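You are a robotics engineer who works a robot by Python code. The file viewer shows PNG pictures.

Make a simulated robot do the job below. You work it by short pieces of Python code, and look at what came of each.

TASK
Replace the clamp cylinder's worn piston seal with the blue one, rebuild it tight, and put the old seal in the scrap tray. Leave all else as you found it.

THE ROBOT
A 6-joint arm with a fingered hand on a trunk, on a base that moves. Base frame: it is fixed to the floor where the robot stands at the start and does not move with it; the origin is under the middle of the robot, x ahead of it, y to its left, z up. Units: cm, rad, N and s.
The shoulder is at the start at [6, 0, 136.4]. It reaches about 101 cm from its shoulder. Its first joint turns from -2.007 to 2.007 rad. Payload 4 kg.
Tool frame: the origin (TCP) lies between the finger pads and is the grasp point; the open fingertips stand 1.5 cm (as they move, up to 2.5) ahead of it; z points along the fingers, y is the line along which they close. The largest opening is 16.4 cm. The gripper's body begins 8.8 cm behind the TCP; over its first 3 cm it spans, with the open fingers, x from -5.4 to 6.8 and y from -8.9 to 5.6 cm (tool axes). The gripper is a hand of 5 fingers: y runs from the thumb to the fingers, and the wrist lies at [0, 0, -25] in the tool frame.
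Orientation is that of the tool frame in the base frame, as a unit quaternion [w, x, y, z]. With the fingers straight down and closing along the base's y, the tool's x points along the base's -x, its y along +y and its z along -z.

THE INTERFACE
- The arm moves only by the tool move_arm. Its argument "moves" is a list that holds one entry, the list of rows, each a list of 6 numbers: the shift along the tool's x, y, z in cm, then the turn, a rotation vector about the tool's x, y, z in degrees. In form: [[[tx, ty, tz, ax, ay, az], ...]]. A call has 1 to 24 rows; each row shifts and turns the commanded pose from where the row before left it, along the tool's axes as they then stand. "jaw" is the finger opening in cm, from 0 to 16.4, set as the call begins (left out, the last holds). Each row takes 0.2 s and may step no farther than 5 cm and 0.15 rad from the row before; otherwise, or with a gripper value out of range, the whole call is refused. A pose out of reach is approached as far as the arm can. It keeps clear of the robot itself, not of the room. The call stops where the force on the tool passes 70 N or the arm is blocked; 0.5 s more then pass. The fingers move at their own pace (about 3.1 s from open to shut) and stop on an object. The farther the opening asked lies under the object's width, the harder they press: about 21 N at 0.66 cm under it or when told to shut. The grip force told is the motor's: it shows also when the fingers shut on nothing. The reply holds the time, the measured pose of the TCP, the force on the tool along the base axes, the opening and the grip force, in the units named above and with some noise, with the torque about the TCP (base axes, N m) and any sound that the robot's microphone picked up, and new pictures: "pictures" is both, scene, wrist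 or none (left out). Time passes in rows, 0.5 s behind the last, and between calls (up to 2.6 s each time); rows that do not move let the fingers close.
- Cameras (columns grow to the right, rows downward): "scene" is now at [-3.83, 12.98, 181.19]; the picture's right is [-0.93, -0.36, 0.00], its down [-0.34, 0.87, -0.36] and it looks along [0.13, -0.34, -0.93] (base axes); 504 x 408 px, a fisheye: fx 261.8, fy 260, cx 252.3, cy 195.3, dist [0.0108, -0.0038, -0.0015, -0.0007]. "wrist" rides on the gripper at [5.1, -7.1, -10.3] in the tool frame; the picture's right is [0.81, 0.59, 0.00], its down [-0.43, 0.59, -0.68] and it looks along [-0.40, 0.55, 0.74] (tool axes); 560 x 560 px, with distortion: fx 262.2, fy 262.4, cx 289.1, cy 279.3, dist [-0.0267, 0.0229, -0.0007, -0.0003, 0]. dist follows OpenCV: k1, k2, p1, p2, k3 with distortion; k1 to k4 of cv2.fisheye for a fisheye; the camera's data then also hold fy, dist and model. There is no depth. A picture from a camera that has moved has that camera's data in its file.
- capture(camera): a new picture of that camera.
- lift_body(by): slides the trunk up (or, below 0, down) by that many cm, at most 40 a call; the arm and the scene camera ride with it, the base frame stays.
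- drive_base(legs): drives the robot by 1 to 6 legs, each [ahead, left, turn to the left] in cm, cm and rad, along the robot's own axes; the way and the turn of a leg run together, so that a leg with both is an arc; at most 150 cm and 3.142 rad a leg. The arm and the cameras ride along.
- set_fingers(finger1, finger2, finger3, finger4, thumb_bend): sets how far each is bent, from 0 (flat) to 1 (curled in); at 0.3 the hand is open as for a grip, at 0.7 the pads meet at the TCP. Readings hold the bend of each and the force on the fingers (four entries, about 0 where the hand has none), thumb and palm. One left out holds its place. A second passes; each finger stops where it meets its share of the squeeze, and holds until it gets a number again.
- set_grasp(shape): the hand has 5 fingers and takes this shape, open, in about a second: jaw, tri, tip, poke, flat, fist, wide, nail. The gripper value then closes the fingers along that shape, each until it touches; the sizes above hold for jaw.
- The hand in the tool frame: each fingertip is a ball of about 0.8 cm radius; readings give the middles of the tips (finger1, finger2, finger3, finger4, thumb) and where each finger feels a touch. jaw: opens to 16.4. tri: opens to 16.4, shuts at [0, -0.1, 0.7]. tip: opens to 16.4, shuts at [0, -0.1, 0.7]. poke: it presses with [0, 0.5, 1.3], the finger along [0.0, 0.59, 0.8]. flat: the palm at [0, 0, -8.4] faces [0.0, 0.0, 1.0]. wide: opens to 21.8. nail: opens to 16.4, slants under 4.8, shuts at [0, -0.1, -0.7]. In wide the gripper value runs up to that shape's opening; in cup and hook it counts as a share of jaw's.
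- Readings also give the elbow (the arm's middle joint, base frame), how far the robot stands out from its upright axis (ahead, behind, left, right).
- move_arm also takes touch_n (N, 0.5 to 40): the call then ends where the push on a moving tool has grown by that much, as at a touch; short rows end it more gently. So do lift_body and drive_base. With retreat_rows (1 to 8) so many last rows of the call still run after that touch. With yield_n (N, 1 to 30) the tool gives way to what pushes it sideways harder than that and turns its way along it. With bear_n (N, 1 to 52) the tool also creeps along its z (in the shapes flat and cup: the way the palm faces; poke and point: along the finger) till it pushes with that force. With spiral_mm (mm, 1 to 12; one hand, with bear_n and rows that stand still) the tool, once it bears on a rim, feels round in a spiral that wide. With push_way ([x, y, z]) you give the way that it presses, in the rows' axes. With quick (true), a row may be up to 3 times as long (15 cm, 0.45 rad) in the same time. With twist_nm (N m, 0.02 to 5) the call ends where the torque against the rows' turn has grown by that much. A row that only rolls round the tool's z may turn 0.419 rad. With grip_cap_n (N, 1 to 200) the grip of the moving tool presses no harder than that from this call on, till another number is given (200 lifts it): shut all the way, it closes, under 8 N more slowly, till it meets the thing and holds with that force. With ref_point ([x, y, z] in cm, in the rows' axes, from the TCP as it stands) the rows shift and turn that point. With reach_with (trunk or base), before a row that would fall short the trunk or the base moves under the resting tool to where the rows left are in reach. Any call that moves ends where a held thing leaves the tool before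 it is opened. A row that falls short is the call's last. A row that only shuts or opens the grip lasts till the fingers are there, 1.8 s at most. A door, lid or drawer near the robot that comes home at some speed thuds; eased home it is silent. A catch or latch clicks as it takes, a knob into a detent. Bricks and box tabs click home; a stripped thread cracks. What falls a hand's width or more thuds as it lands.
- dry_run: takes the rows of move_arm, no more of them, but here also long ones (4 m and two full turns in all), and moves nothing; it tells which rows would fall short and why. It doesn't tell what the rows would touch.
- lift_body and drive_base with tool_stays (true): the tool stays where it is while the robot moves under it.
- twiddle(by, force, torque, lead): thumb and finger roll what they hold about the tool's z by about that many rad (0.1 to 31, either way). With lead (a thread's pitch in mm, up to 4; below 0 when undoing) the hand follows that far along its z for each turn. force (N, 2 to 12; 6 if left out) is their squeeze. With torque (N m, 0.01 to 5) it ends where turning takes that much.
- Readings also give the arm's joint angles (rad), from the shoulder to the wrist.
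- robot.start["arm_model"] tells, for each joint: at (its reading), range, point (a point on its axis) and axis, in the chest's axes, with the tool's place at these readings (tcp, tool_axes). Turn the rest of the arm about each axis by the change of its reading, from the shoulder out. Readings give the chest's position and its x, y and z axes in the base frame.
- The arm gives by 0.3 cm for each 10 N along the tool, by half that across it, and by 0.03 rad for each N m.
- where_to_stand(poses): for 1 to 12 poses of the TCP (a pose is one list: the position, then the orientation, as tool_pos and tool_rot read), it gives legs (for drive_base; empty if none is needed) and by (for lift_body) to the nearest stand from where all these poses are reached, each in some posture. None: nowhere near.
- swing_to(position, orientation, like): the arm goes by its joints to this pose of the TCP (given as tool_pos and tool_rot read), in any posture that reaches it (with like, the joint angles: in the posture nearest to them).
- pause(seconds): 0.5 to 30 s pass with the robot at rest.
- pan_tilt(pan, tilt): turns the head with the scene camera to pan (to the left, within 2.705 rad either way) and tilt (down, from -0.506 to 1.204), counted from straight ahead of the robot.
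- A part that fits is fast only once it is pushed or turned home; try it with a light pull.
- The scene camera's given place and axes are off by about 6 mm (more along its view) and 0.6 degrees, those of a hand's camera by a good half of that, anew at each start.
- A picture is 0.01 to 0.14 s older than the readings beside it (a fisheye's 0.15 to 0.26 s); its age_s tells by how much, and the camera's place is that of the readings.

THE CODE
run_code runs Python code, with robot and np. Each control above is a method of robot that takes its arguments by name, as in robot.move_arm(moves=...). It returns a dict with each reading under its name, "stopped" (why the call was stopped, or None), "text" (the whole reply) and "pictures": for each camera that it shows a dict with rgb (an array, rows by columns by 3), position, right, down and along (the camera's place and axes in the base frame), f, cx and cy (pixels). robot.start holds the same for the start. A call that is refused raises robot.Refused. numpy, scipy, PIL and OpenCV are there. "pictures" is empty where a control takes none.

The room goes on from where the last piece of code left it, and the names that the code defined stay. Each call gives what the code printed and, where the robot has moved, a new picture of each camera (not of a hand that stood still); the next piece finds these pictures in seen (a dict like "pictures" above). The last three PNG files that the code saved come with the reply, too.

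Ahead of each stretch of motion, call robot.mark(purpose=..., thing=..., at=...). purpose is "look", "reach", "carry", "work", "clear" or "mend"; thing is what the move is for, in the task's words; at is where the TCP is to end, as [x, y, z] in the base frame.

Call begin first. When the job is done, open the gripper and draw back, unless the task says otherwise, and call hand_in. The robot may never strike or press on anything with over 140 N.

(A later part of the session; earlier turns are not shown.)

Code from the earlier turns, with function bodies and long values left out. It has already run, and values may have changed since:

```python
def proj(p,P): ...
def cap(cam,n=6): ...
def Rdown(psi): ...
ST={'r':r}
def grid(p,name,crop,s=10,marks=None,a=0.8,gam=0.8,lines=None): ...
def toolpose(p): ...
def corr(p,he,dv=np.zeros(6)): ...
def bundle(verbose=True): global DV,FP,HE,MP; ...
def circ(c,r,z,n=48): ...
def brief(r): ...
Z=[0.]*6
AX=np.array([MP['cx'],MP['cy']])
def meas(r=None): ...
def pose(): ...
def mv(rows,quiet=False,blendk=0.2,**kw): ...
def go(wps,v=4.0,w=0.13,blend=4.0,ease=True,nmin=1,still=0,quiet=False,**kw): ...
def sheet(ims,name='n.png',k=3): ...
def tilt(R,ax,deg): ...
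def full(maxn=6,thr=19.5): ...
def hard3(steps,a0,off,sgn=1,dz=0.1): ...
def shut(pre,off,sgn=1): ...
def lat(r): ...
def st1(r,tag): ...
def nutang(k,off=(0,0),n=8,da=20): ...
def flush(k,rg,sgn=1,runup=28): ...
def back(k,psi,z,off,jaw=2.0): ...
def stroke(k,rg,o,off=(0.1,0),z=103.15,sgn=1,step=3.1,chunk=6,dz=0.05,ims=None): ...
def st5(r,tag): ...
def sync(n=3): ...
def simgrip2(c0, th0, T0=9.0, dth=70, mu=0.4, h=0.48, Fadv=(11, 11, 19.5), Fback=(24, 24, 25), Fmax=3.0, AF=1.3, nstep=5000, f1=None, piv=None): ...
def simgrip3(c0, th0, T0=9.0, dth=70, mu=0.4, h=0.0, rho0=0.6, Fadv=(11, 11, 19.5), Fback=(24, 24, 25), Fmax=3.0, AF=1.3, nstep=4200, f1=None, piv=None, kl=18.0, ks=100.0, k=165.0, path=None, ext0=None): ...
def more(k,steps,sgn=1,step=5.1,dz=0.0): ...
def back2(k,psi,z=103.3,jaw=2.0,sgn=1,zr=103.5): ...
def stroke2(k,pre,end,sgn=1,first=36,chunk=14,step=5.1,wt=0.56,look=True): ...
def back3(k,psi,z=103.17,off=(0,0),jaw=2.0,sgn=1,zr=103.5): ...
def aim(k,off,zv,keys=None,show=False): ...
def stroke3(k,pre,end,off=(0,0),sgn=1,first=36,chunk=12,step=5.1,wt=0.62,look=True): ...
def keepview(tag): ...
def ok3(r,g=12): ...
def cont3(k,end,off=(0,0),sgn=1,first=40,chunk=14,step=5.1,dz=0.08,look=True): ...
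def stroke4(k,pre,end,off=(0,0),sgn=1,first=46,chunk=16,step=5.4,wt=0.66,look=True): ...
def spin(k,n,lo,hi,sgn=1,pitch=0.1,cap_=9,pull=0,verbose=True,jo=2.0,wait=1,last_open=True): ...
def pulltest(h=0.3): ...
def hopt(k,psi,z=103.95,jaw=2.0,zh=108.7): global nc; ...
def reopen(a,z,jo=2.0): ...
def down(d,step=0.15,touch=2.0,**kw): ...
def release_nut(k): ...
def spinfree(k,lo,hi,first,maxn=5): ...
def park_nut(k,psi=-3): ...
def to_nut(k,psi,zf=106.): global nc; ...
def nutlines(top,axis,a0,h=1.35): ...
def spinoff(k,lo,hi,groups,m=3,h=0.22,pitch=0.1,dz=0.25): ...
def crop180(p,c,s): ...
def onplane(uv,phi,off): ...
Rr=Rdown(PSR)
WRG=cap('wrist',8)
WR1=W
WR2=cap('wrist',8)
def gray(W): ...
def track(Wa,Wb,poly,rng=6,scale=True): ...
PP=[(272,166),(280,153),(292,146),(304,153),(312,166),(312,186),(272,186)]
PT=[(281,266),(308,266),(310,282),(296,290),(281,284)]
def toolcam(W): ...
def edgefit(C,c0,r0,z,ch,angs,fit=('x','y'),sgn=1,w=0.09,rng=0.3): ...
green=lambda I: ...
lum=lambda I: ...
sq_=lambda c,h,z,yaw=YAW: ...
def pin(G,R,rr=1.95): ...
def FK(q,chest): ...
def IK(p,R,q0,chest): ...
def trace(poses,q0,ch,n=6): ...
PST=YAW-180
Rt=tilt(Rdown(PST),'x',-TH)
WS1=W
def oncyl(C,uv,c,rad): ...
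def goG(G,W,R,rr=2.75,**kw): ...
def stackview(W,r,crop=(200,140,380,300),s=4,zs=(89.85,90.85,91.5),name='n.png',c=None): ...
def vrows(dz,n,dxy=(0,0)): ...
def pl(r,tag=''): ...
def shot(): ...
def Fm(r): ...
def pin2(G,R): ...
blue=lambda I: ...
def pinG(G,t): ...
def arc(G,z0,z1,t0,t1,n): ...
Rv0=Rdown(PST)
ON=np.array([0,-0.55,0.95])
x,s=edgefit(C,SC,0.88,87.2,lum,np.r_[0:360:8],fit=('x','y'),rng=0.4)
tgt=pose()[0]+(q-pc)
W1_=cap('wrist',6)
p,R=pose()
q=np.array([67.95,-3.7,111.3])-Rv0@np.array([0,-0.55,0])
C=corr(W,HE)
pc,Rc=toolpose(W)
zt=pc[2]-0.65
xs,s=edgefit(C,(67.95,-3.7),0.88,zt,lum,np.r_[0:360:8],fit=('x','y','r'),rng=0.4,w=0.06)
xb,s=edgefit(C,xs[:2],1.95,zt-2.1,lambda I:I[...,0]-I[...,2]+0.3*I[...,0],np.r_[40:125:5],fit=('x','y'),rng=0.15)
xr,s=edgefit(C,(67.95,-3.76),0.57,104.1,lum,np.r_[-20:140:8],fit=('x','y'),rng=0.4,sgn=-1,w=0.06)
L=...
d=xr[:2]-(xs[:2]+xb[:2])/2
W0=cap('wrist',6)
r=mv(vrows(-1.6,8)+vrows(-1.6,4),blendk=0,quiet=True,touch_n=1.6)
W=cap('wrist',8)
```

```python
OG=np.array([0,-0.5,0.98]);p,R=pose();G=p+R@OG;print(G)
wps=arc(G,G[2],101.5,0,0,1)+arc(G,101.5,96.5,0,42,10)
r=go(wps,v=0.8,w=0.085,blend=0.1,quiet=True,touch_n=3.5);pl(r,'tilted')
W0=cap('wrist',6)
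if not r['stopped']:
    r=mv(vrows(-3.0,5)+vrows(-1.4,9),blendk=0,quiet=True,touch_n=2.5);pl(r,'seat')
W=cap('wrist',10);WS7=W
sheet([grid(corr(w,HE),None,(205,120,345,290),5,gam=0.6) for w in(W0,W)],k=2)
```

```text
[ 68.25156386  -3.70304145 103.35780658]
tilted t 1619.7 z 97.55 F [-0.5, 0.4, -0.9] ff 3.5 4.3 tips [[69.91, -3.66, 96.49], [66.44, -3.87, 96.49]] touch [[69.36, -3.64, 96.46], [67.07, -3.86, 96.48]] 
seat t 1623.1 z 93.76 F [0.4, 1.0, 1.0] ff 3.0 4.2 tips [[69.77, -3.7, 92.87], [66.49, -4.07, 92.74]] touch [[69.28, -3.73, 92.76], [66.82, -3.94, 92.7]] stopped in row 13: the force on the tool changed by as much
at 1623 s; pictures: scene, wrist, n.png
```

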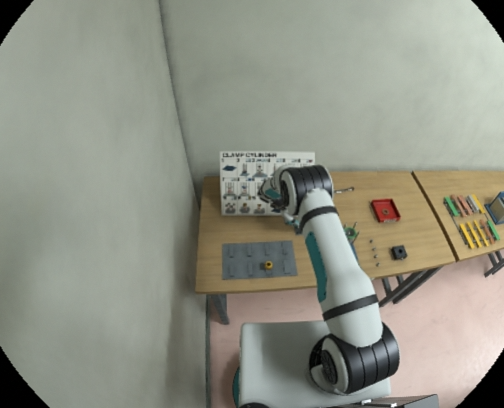

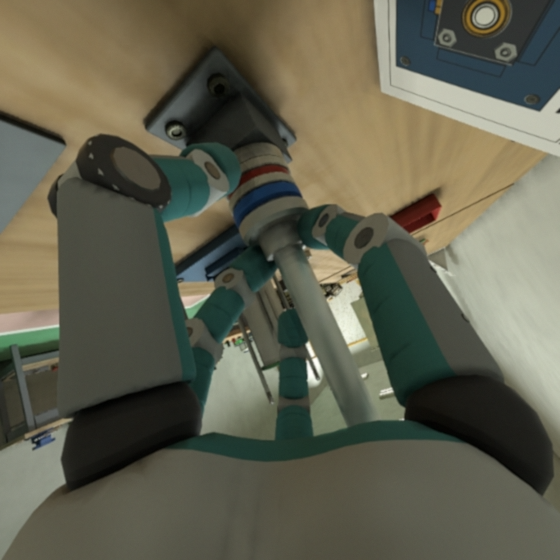

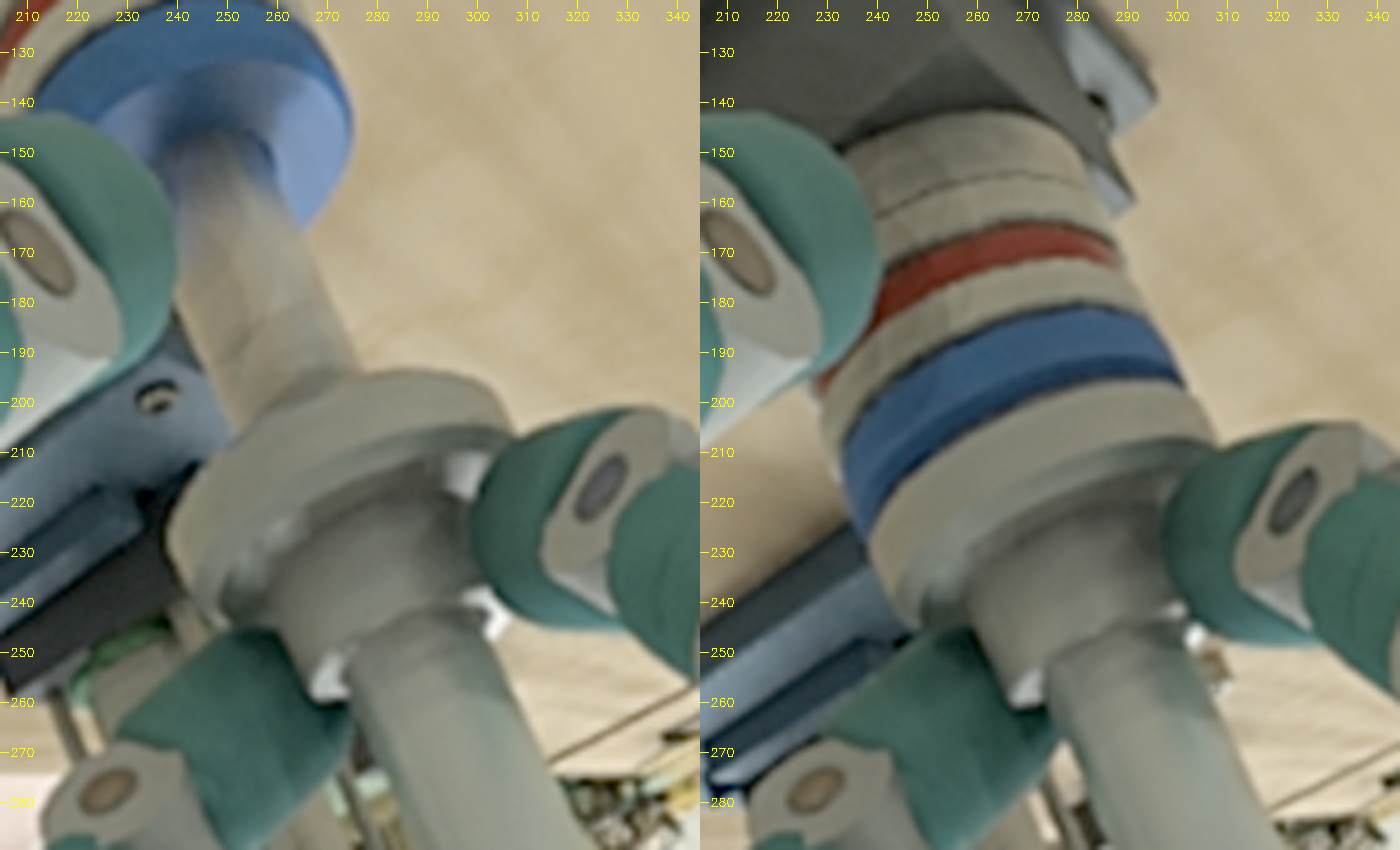

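```python
robot.mark(purpose='work',thing='piston top (press home)',at=[68.15,-3.7,93.0])
heard=False
for i in range(7):
    r=mv(vrows(-0.16,1,(-0.02,0.0))+[Z]*2,blendk=0,quiet=True,grip_cap_n=200);pl(r,'press')
    if 'heard' in r['text']: heard=True;break
    if Fm(r)[2]>16: break
W=cap('wrist',10);WS8=W
sheet([grid(corr(w,HE),None,(205,120,345,290),5,gam=0.6) for w in(WS7,W)],k=2)
```

```text
press t 1623.7 z 93.62 F [-1.55, 0.86, 4.29] ff 3.2 7.5 tips [[69.81, -3.61, 92.63], [66.58, -3.95, 92.6]] touch [[69.34, -3.62, 92.59], [66.9, -3.94, 92.18]] 
   >> heard: snap
at 1624 s; pictures: scene, wrist, n.png
```

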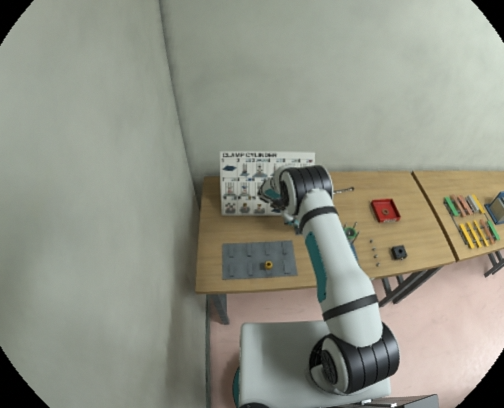

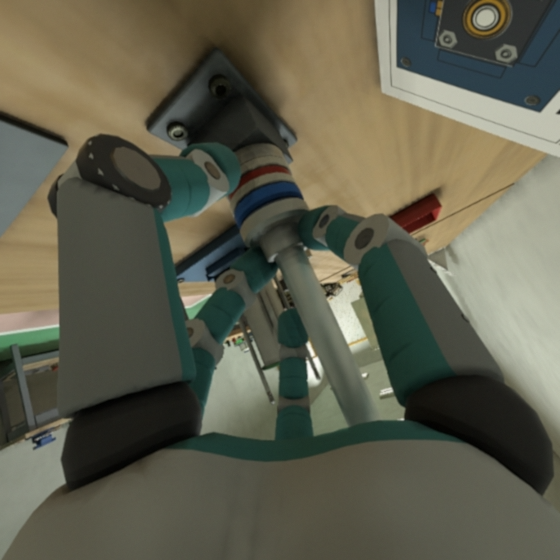

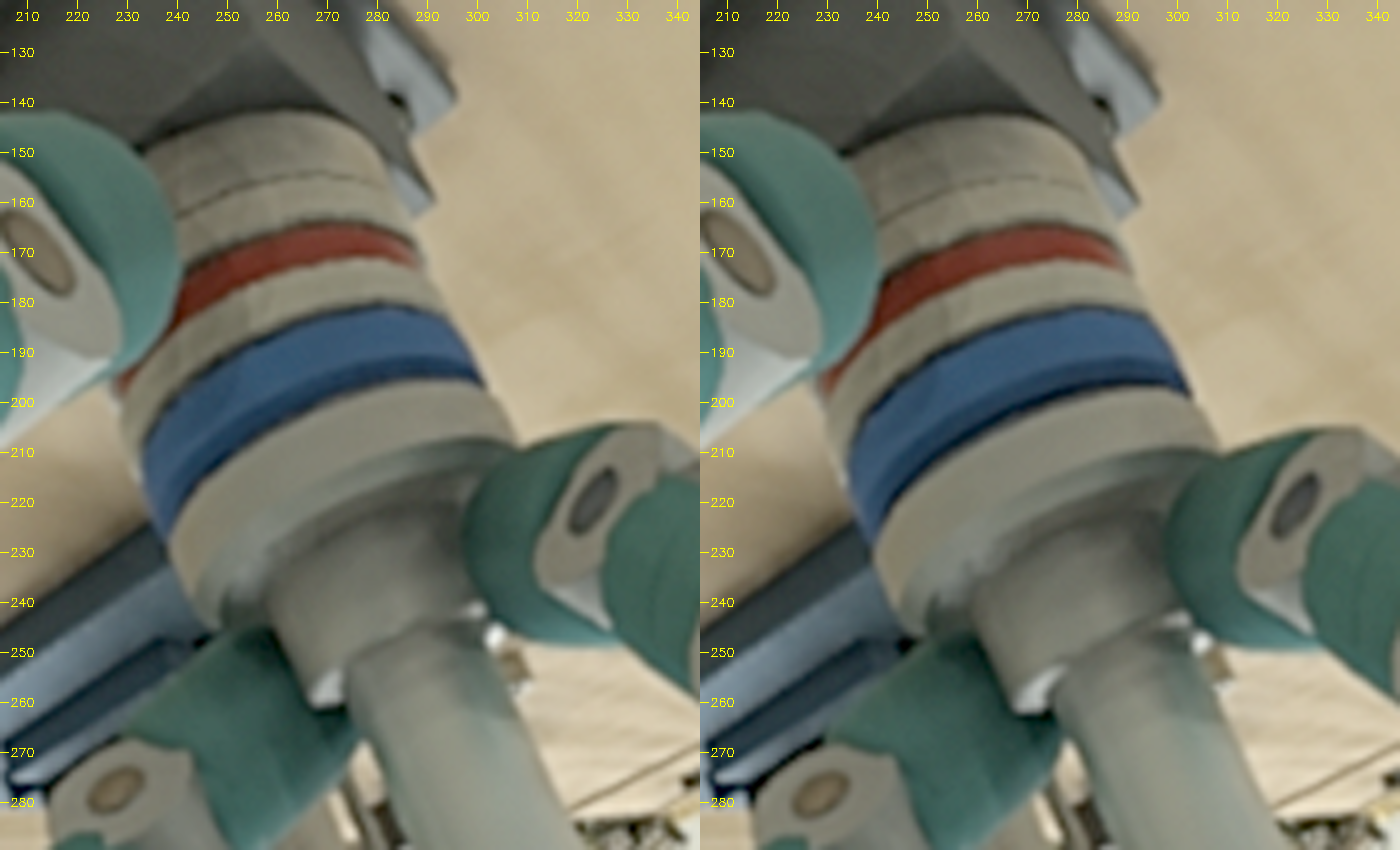

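```python
robot.mark(purpose='clear',thing='piston top (grey sleeve)',at=[68.05,-3.72,98.0])
r=mv(vrows(0.2,1)+[Z,Z],jaw=9.0,blendk=0,quiet=True);print(r['shape'],r['bend'],r['finger forces'],r['force'])
W0=cap('wrist',8);WS9=W0
sheet([grid(corr(w,HE),None,(205,120,345,290),5,gam=0.6) for w in(WS1,W0)],k=2)
```

```text
tip [0.36, 0.48, 0.48, 0.35, 0.48] [0.0, 0.1, 0.0, 0.0, 0.0, 0.1] [-0.1, 0.4, -0.4]
at 1625 s; pictures: scene, wrist, n.png
```

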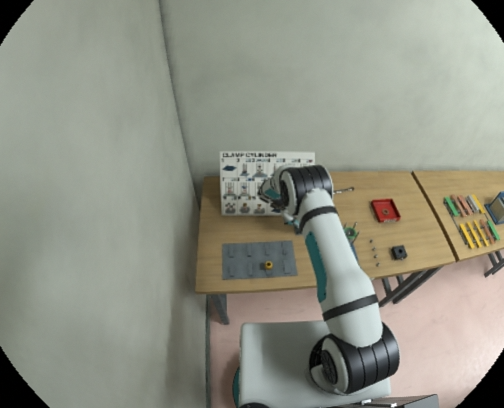

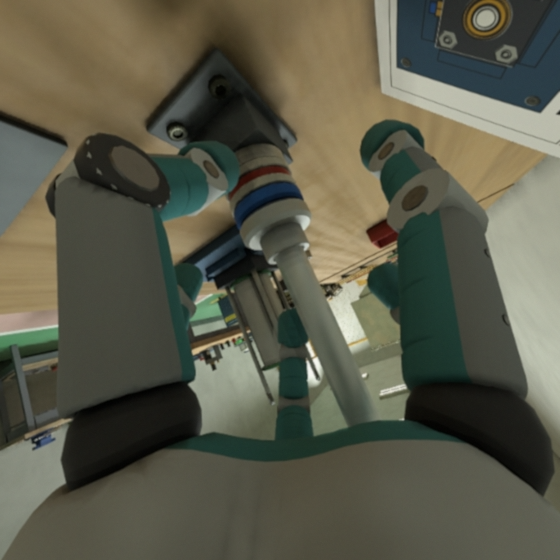

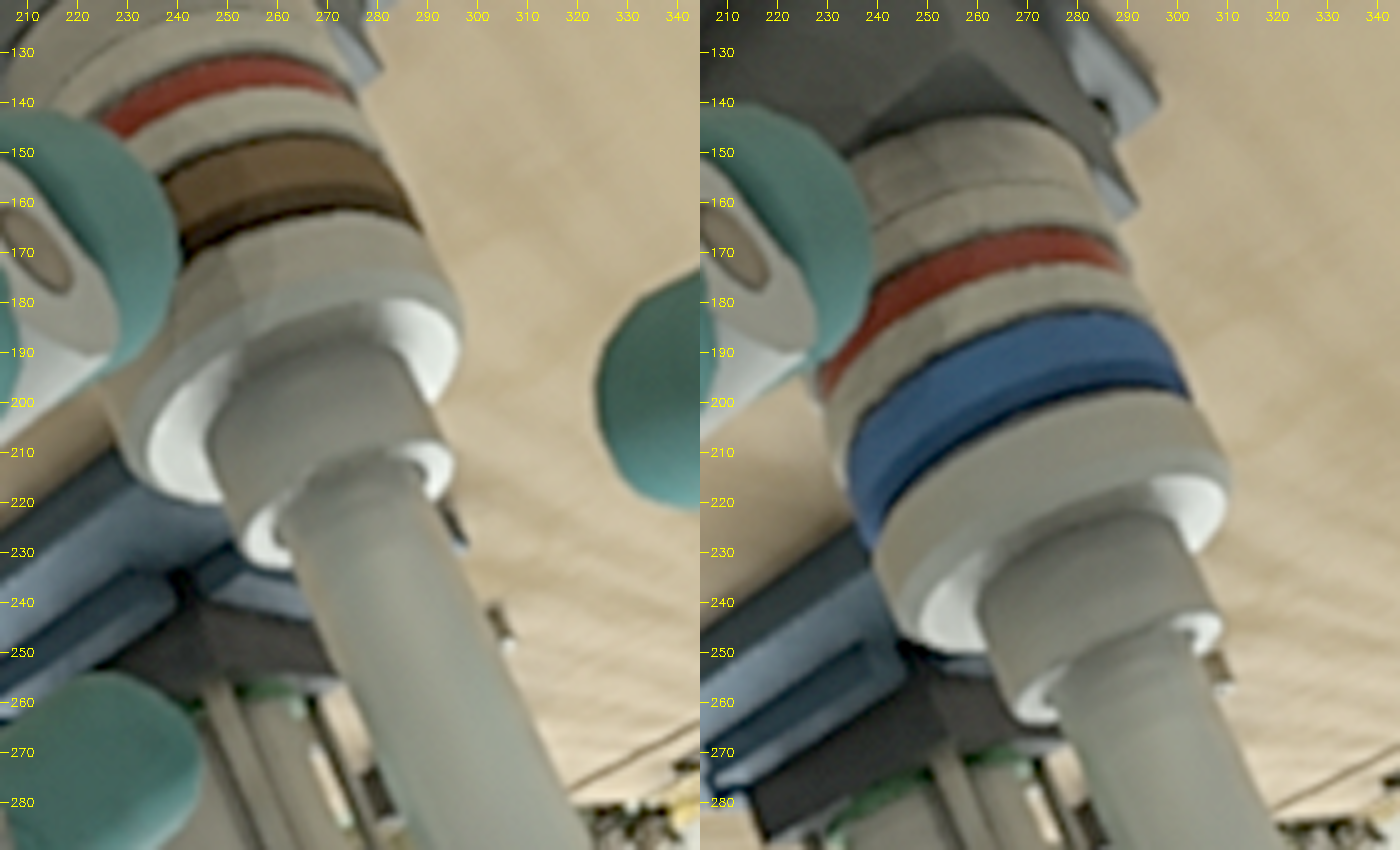

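```python
robot.mark(purpose='reach',thing='piston rod',at=[68.03,-3.73,102.9])
c=(68.03,-3.73)
wps=[pin((*c,98.5),Rt),pin((*c,101),tilt(Rdown(PST),'x',-26)),pin((*c,102.2),tilt(Rdown(-155),'x',-8)),((*c,102.9),Rdown(-120))]
r=go(wps,v=1.8,w=0.145,blend=1.0,quiet=True,ease=False);brief(r)
r=go([((*c,102.9),Rr)],v=1.0,w=0.145,jaw=3.2,quiet=True,still=1);brief(r)
W=cap('wrist',10);C=corr(W,HE);pc,Rc=toolpose(W)
xr,s=edgefit(C,c,0.58,104.1,lum,np.r_[0:360:8],fit=('x','y'),rng=0.3,sgn=1,w=0.06);print(xr,s,pc,pose()[0],track(WRG,W,PT))
grid(C,'a.png',(240,120,350,310),5,lines=[proj(C,circ(xr,0.58,104.1))]);
```

```text
t 1627.8 p [68.27, -3.82, 102.74] psi -120.0 F [0.4, 0.6, -0.4] M [0.01, -0.02, -0.02] w 8.96 gf 0.0 ff [0.0, 0.0, 0.0, 0.1, 0.0, 0.0] 
   >> stops so far: 3, the hardest at 118 N
t 1629.8 p [68.09, -3.79, 102.82] psi -59.5 F [0.1, -1.3, -0.5] M [0.01, 0.0, 0.03] w 3.23 gf 0.1 ff [0.0, 0.1, 0.0, 0.0, 0.1, 0.1] 
   >> stops so far: 3, the hardest at 118 N
[68.234 -4.062] 0.17 [ 68.02625065  -3.72858645 102.76444149] [ 68.042  -3.742 102.884] (array([-0.62,  1.56, -1.43]), np.float64(0.96))
at 1630 s; pictures: scene, wrist, a.png
```

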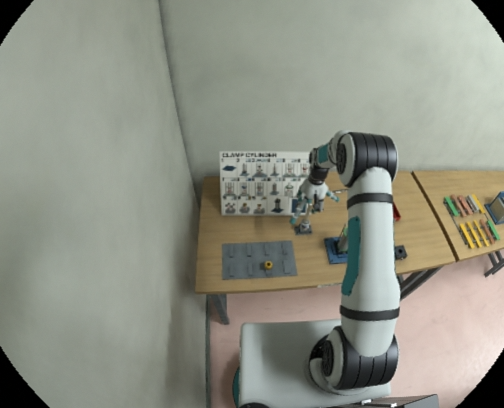

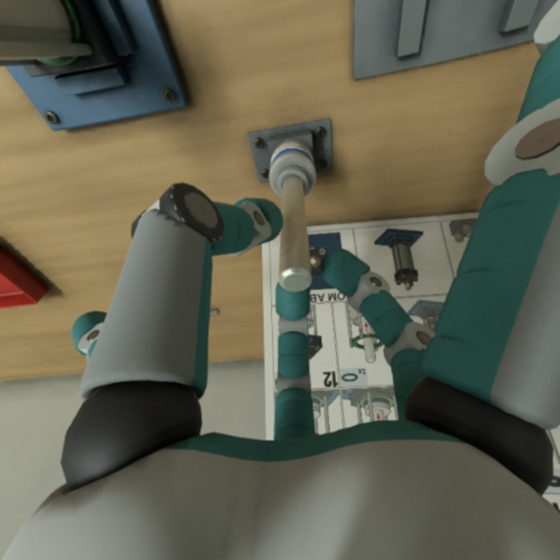

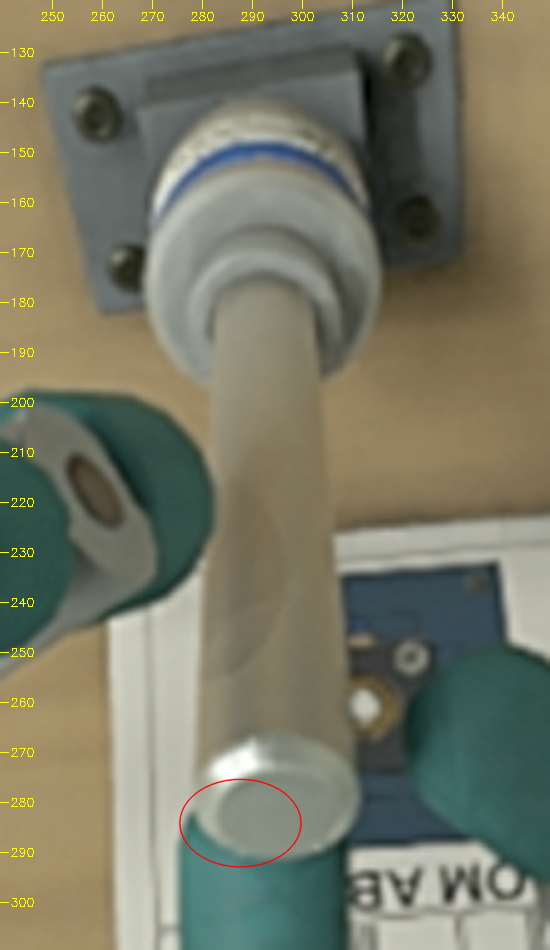

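```python
r=mv([Z]*4,jaw=0.0,grip_cap_n=15,quiet=True);r=full(thr=13.5);brief(r)
W0=cap('wrist',8);print(track(WR1,W0,PP),track(WR1,W0,PT))
robot.mark(purpose='carry',thing='piston rod',at=[56.9,-19.42,105.2])
r=mv(vrows(0.9,3)+vrows(2.1,3),touch_n=7,blendk=0)
if not r['stopped']:
    p,R=pose();c=np.array([56.88,-19.44])
    r=go([((p[0],p[1],118),Rr),((c[0]+1.0,c[1]+6,123.8),Rr),((*c,123.2),Rr),((*c,117.0),Rr)],v=2.2,blend=3,still=2)
W=cap('wrist',12);WI1=W;C=corr(W,HE);pc,Rc=toolpose(W)
print(track(WR1,W,PP),track(WR1,W,PT))
x,s=edgefit(C,AX,2.0,99.66,green,np.r_[100:265:3]);x2,s2=edgefit(C,AX,2.66,99.55,green,np.r_[100:265:3],sgn=-1);print(pc,x,s,x2,s2,'rel',(x-pc[:2]).round(2),(x2-pc[:2]).round(2))
sheet([grid(corr(w,HE),None,(245,90,340,215),7) for w in(WR2,W)],k=2)
```

```text
t 1632.8 p [68.0, -3.57, 102.78] psi -59.4 F [0.17, 0.1, -0.08] M [0.02, -0.03, 0.01] w 1.27 gf 14.3 ff [0.0, 8.3, 8.3, 0.0, 12.3, 0.0] 
   >> stops so far: 3, the hardest at 118 N
(array([-0.77,  0.01,  1.09]), np.float64(0.95)) (array([-2.29,  1.91, -0.71]), np.float64(0.98))
t 1634.8 p [67.99, -3.72, 105.96] psi -59.4 F [-0.8, 0.4, -3.6] M [0.0, -0.02, 0.0] w 1.27 gf 15.0 ff [0.0, 8.2, 8.3, 0.0, 12.4, 0.0] 
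   >> stops so far: 3, the hardest at 118 N
t 1639.6 p [56.81, -19.62, 116.97] psi -59.5 F [-0.03, -0.27, -3.25] M [0.02, -0.03, -0.01] w 1.27 gf 14.6 ff [0.0, 8.5, 8.4, 0.0, 12.0, 0.1] 
   >> stops so far: 3, the hardest at 118 N
(array([-2.15, -1.9 ,  2.69]), np.float64(0.95)) (array([-1.43,  2.74, -0.19]), np.float64(0.99))
[ 56.86838656 -19.36517978 116.83362593] [ 56.845 -19.387] 0.69 [ 56.805 -19.309] 0.63 rel [-0.02 -0.02] [-0.06  0.06]
at 1640 s; pictures: scene, wrist, n.png
```

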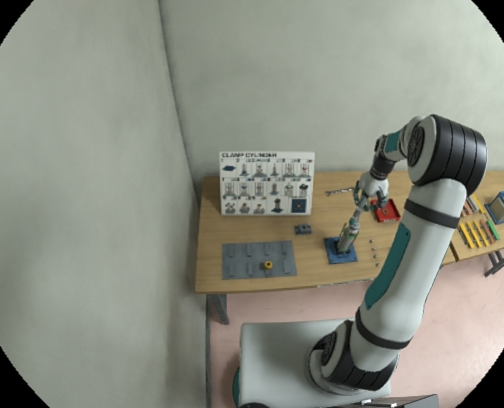

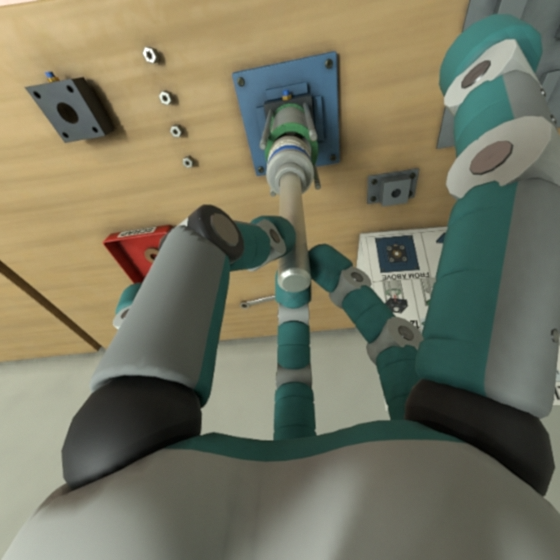

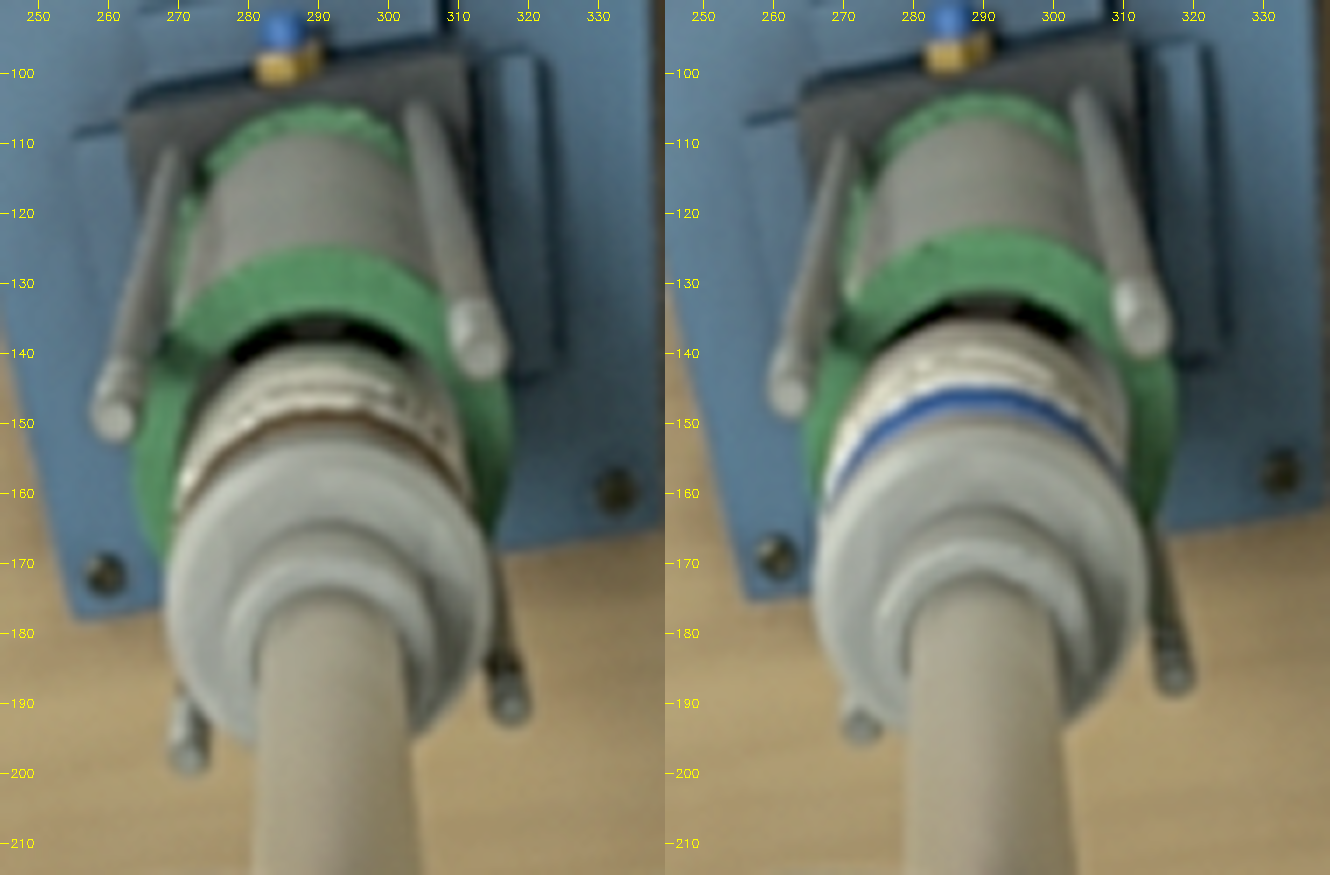

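```python
r=mv(vrows(-1.3,3,(0.23,0.22))+[Z]*2,blendk=0,touch_n=2)
def pistoncheck():
    W=cap('wrist',12);C=corr(W,HE);pc,Rc=toolpose(W)
    a,_=track(WR1,W,PP);b,_=track(WR1,W,PT)
    x,s=edgefit(C,AX,2.0,99.66,green,np.r_[100:265:3]);x2,s2=edgefit(C,AX,2.66,99.55,green,np.r_[100:265:3],sgn=-1);print(a,b,pc.round(2),'ring rel',(x-pc[:2]).round(2),(x2-pc[:2]).round(2),s,s2);return W
W=pistoncheck()
sheet([grid(corr(w,HE),None,(255,110,325,180),10) for w in(WR2,W)],k=2)
```

```text
t 1640.8 p [57.14, -19.18, 115.6] psi -59.5 F [-0.09, -0.17, -3.26] M [0.02, 0.02, -0.01] w 1.31 gf 14.5 ff [0.0, 8.7, 9.2, 0.1, 12.7, 0.0] 
   >> stops so far: 3, the hardest at 118 N
[-1.74 -1.48  2.84] [-1.77  2.58  0.78] [ 57.15 -19.13 115.58] ring rel [-0.24 -0.29] [-0.27 -0.27] 0.68 0.64
at 1641 s; pictures: scene, wrist, n.png
```

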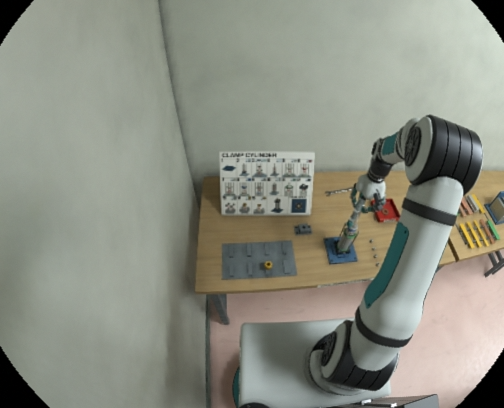

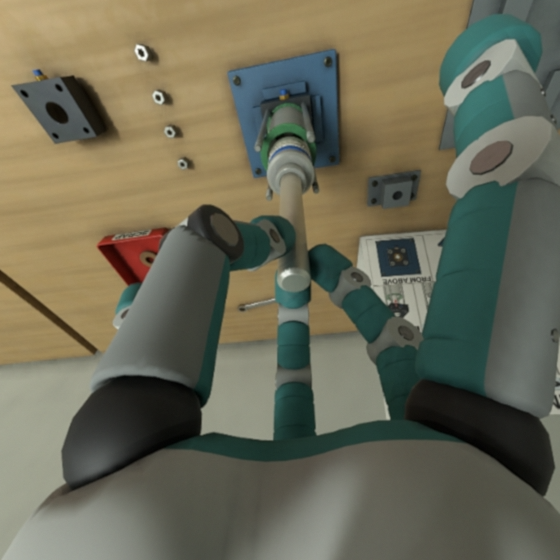

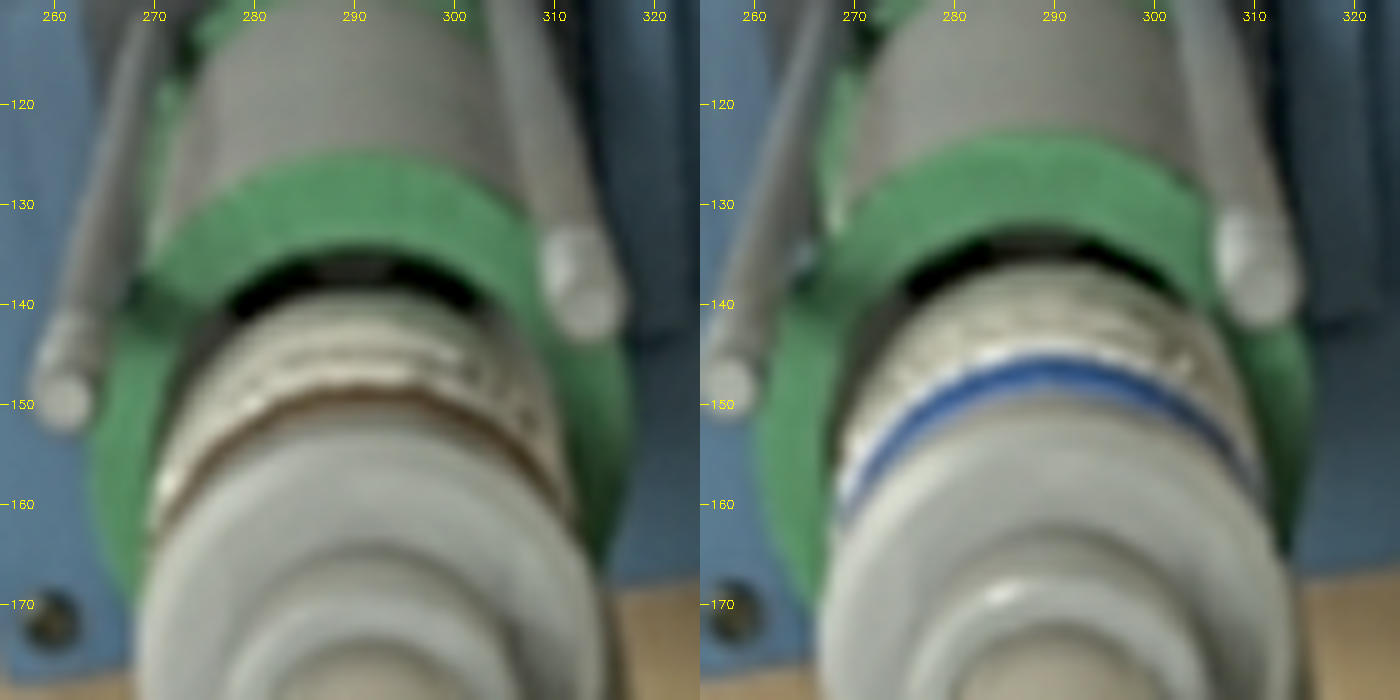

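```python
robot.mark(purpose='work',thing='piston rod (slide the piston into the barrel)',at=[56.9,-19.42,105.1])
r=mv(vrows(-0.15,1,(0,-0.12))+vrows(-1.65,11),blendk=0,touch_n=1.6)
W=pistoncheck()
sheet([grid(corr(w,HE),None,(255,115,330,195),9) for w in(WR1,W)],k=2)
```

```text
t 1642.8 p [57.23, -19.4, 114.76] psi -59.5 F [0.0, 0.2, -2.6] M [-0.04, 0.05, -0.01] w 1.33 gf 15.6 ff [0.0, 8.9, 9.1, 0.0, 13.1, 0.0] STOP stopped in row 8: the force on the tool changed by as much as was asked; the commanded pose now lies on the ro
   >> stops so far: 3, the hardest at 118 N
[-1.96 -0.65  2.79] [-2.19  2.64  1.01] [ 57.19 -19.58 114.61] ring rel [-0.29 -0.07] [-0.3  -0.04] 0.69 0.64
at 1643 s; pictures: scene, wrist, n.png
```

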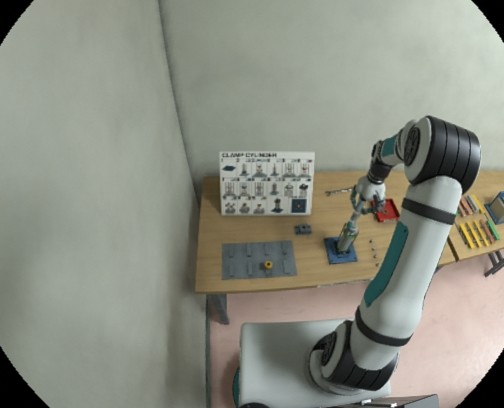

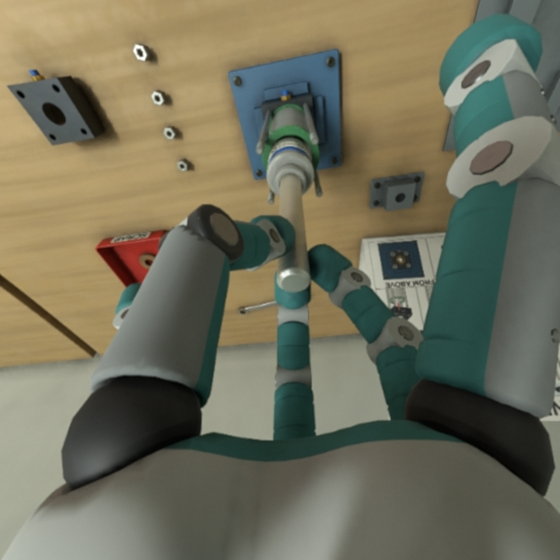

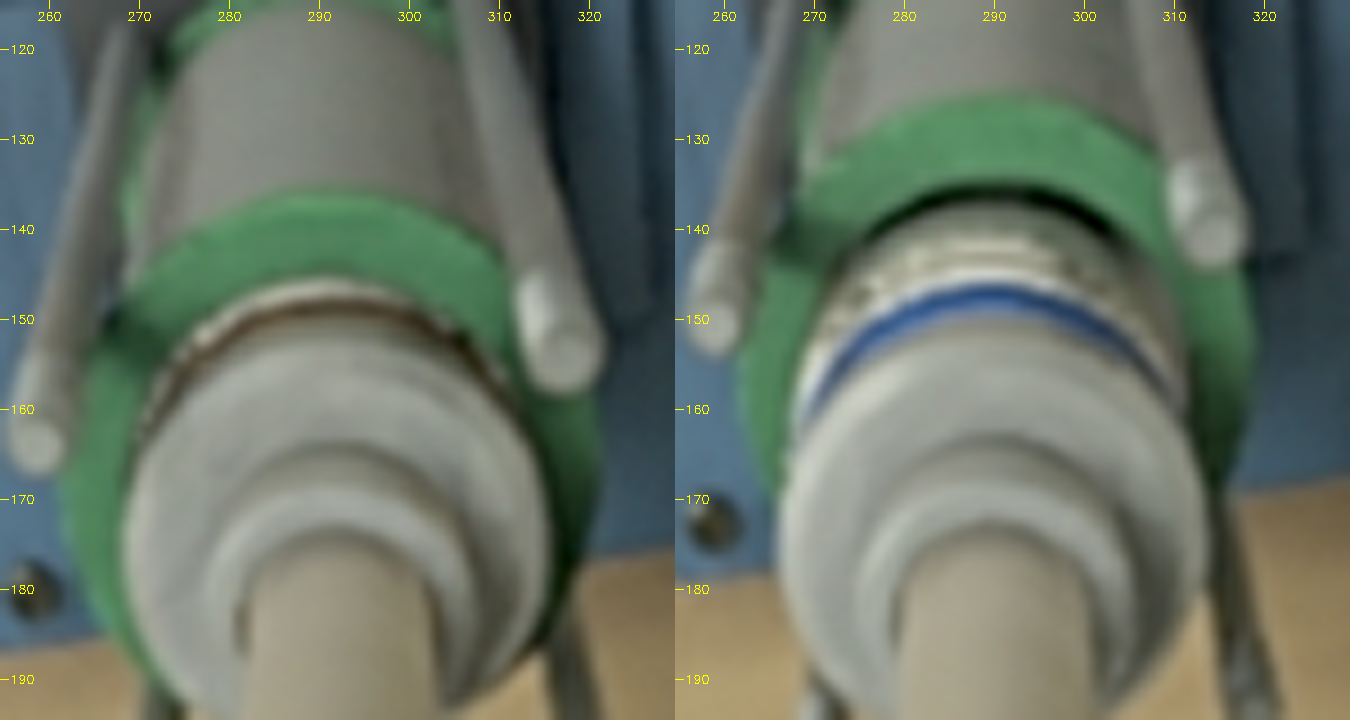

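```python
r=mv(vrows(0.15,1,(-0.08,0.02))+vrows(0,1,(-0.08,0.03))+[Z]+vrows(-1.5,10),blendk=0,touch_n=1.8)
W=pistoncheck()
sheet([grid(corr(w,HE),None,(255,115,330,195),9) for w in(WR1,W)],k=2)
```

```text
t 1645.8 p [57.09, -19.31, 113.55] psi -59.5 F [0.1, 0.2, -3.2] M [0.02, 0.02, -0.03] w 1.3 gf 14.4 ff [0.1, 8.5, 8.2, 0.0, 11.7, 0.1] 
   >> stops so far: 3, the hardest at 118 N
[-1.75 -0.69  2.54] [-2.3   2.64  0.65] [ 57.12 -19.44 113.33] ring rel [-0.19 -0.17] [-0.2  -0.13] 0.7 0.64
at 1646 s; pictures: scene, wrist, n.png
```

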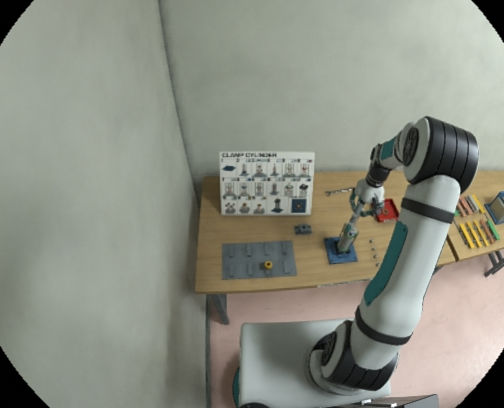

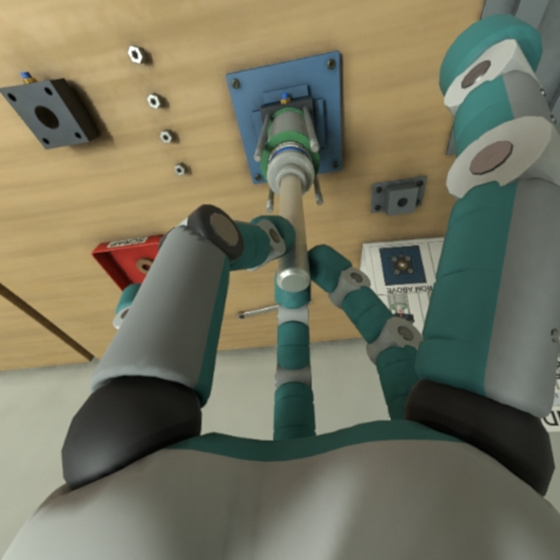

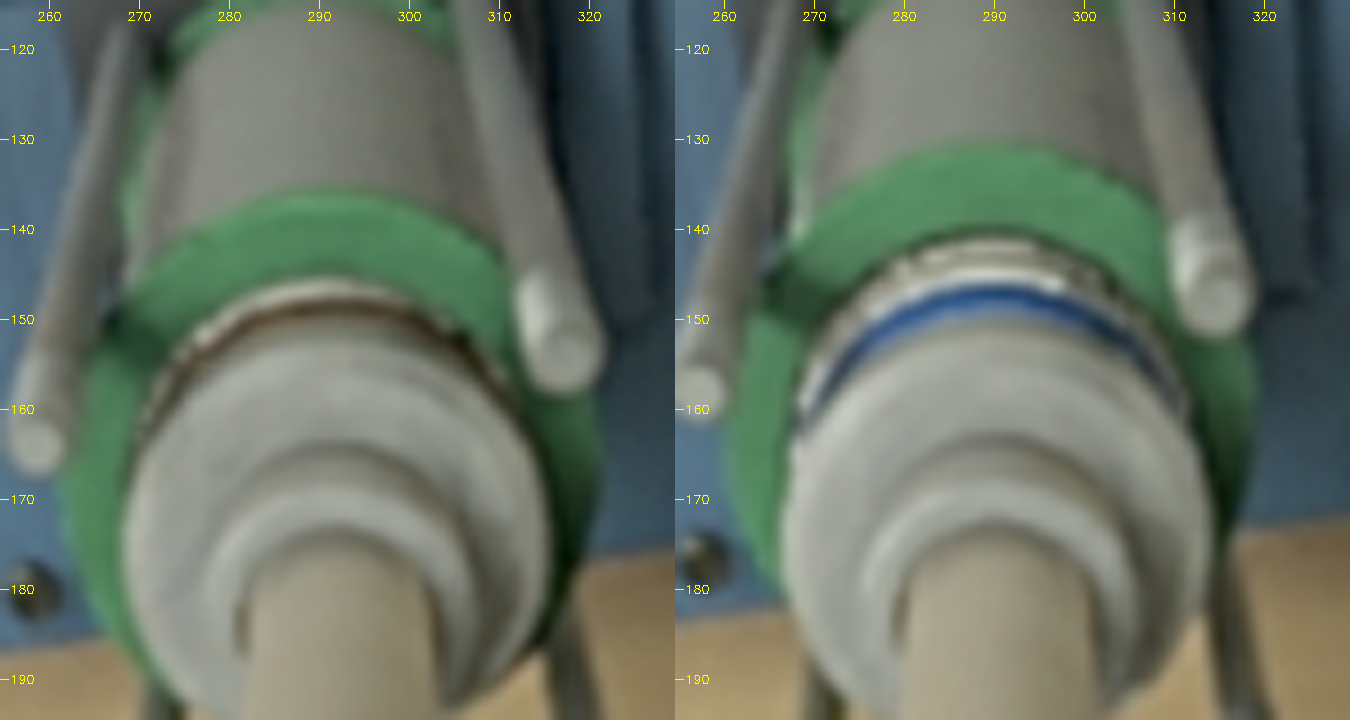

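```python
import inspect
robot.mark(purpose="carry", thing="piston with the blue seal, down into the barrel", at=[56.95,-19.42,105.1])
print(pose()[0], meas()[0])
r=mv(vrows(-7.0,14,(-0.12,-0.10)),touch_n=3.0,blendk=0)
W=pistoncheck()
from PIL import Image
Image.fromarray(W['rgb'] if isinstance(W,dict) else W).save('a.png')
```

```text
[ 57.07 -19.35 113.41] [ 57.09 -19.31 113.55]
t 1649.0 p [56.95, -19.22, 106.55] psi -59.5 F [0.9, -0.5, -3.8] M [-0.01, 0.0, -0.03] w 1.3 gf 15.6 ff [0.1, 8.1, 8.2, 0.0, 11.9, 0.1] 
   >> stops so far: 3, the hardest at 118 N
[ 5.9  -4.52  0.57] [-2.37  2.58 -1.19] [ 56.88 -19.26 106.42] ring rel [-0.01 -0.18] [-0.07 -0.11] 0.86 0.69
at 1649 s; pictures: scene, wrist, a.png
```

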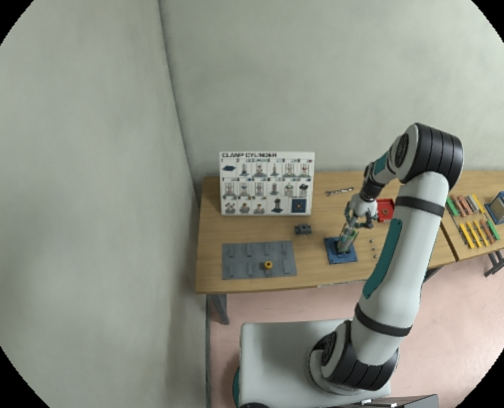

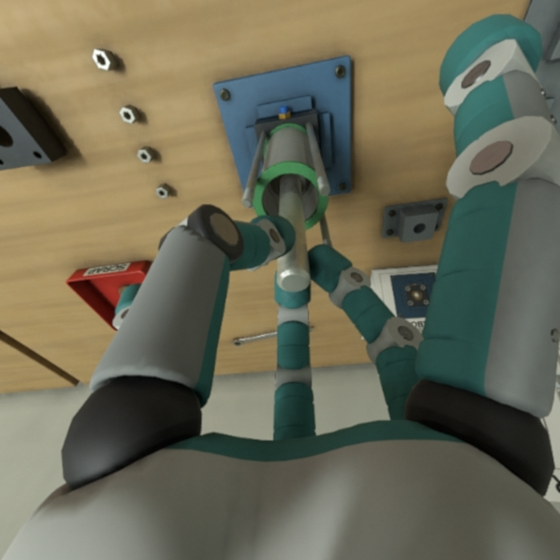

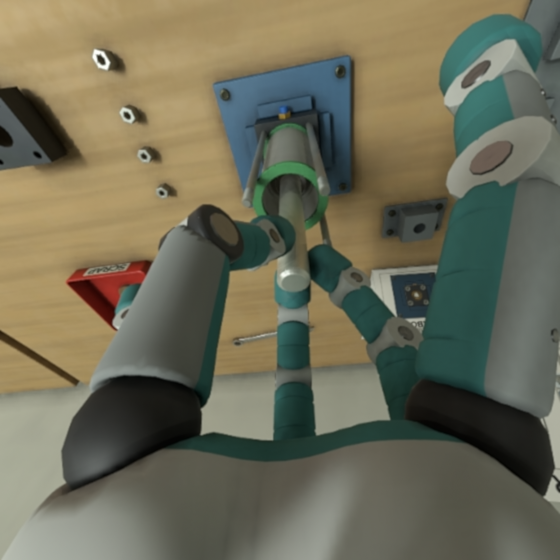

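```python
r=mv(vrows(-2.0,14,(0,-0.03)),touch_n=2.5,blendk=0)
r=robot.pause(seconds=0.5);ST['r']=r;brief(r)
W=pistoncheck()
```

```text
t 1652.2 p [56.86, -19.41, 104.91] psi -59.5 F [0.1, 0.5, -1.8] M [-0.01, -0.02, -0.02] w 1.3 gf 15.4 ff [0.0, 8.1, 8.7, 0.0, 12.3, 0.1] STOP stopped in row 13: the force on the tool changed by as much as was asked; the commanded pose now lies on the r
   >> stops so far: 3, the hardest at 118 N
t 1652.7 p [56.86, -19.41, 104.91] psi -59.5 F [0.11, -0.11, -2.57] M [0.03, -0.01, -0.03] w 1.3 gf 15.1 ff [0.0, 8.0, 8.5, 0.0, 12.3, 0.0] 
   >> stops so far: 3, the hardest at 118 N
[ 10.62  -4.39 -24.14] [-2.51  2.45  0.64] [ 56.88 -19.42 104.88] ring rel [-0.06 -0.13] [-0.1  -0.06] 0.84 0.68
at 1653 s; pictures: scene, wrist
```

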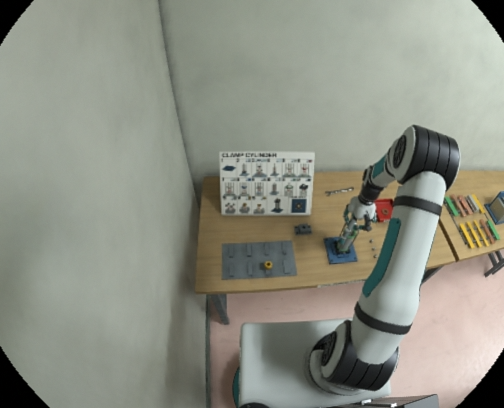

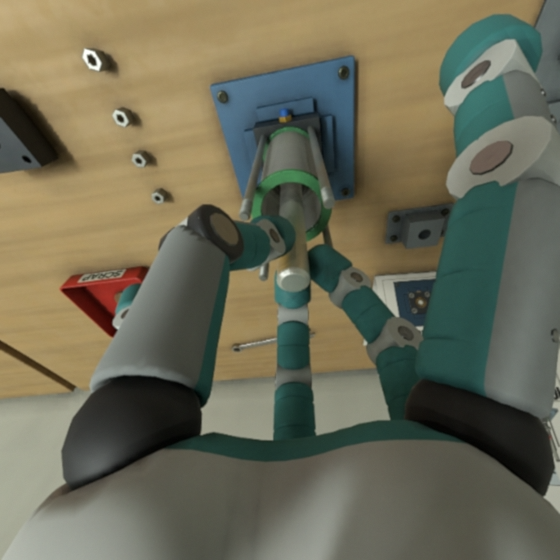

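```python
robot.mark(purpose="work", thing="piston, press home in the barrel", at=[56.86,-19.41,104.7])
r=mv(vrows(-0.5,6),touch_n=5.0,blendk=0)
r=robot.pause(seconds=0.5);ST['r']=r;brief(r)
W=pistoncheck()
```

```text
t 1654.2 p [56.9, -19.41, 104.9] psi -59.5 F [0.0, 0.1, -3.1] M [-0.02, 0.0, 0.04] w 1.3 gf 15.0 ff [0.1, 8.3, 8.9, 0.1, 12.7, 0.1] STOP stopped in row 5: the force on the tool changed by as much as was asked; the commanded pose now lies on the ro
   >> stops so far: 3, the hardest at 118 N
t 1654.7 p [56.91, -19.42, 104.9] psi -59.5 F [0.2, -0.07, -1.71] M [-0.02, -0.03, 0.0] w 1.3 gf 14.7 ff [0.1, 8.2, 8.8, 0.1, 12.7, 0.0] 
   >> stops so far: 3, the hardest at 118 N
[ 13.45  -2.85 -38.82] [-2.58  2.54  0.25] [ 56.92 -19.42 104.87] ring rel [-0.11 -0.12] [-0.14 -0.06] 0.85 0.69
at 1655 s; pictures: scene, wrist
```

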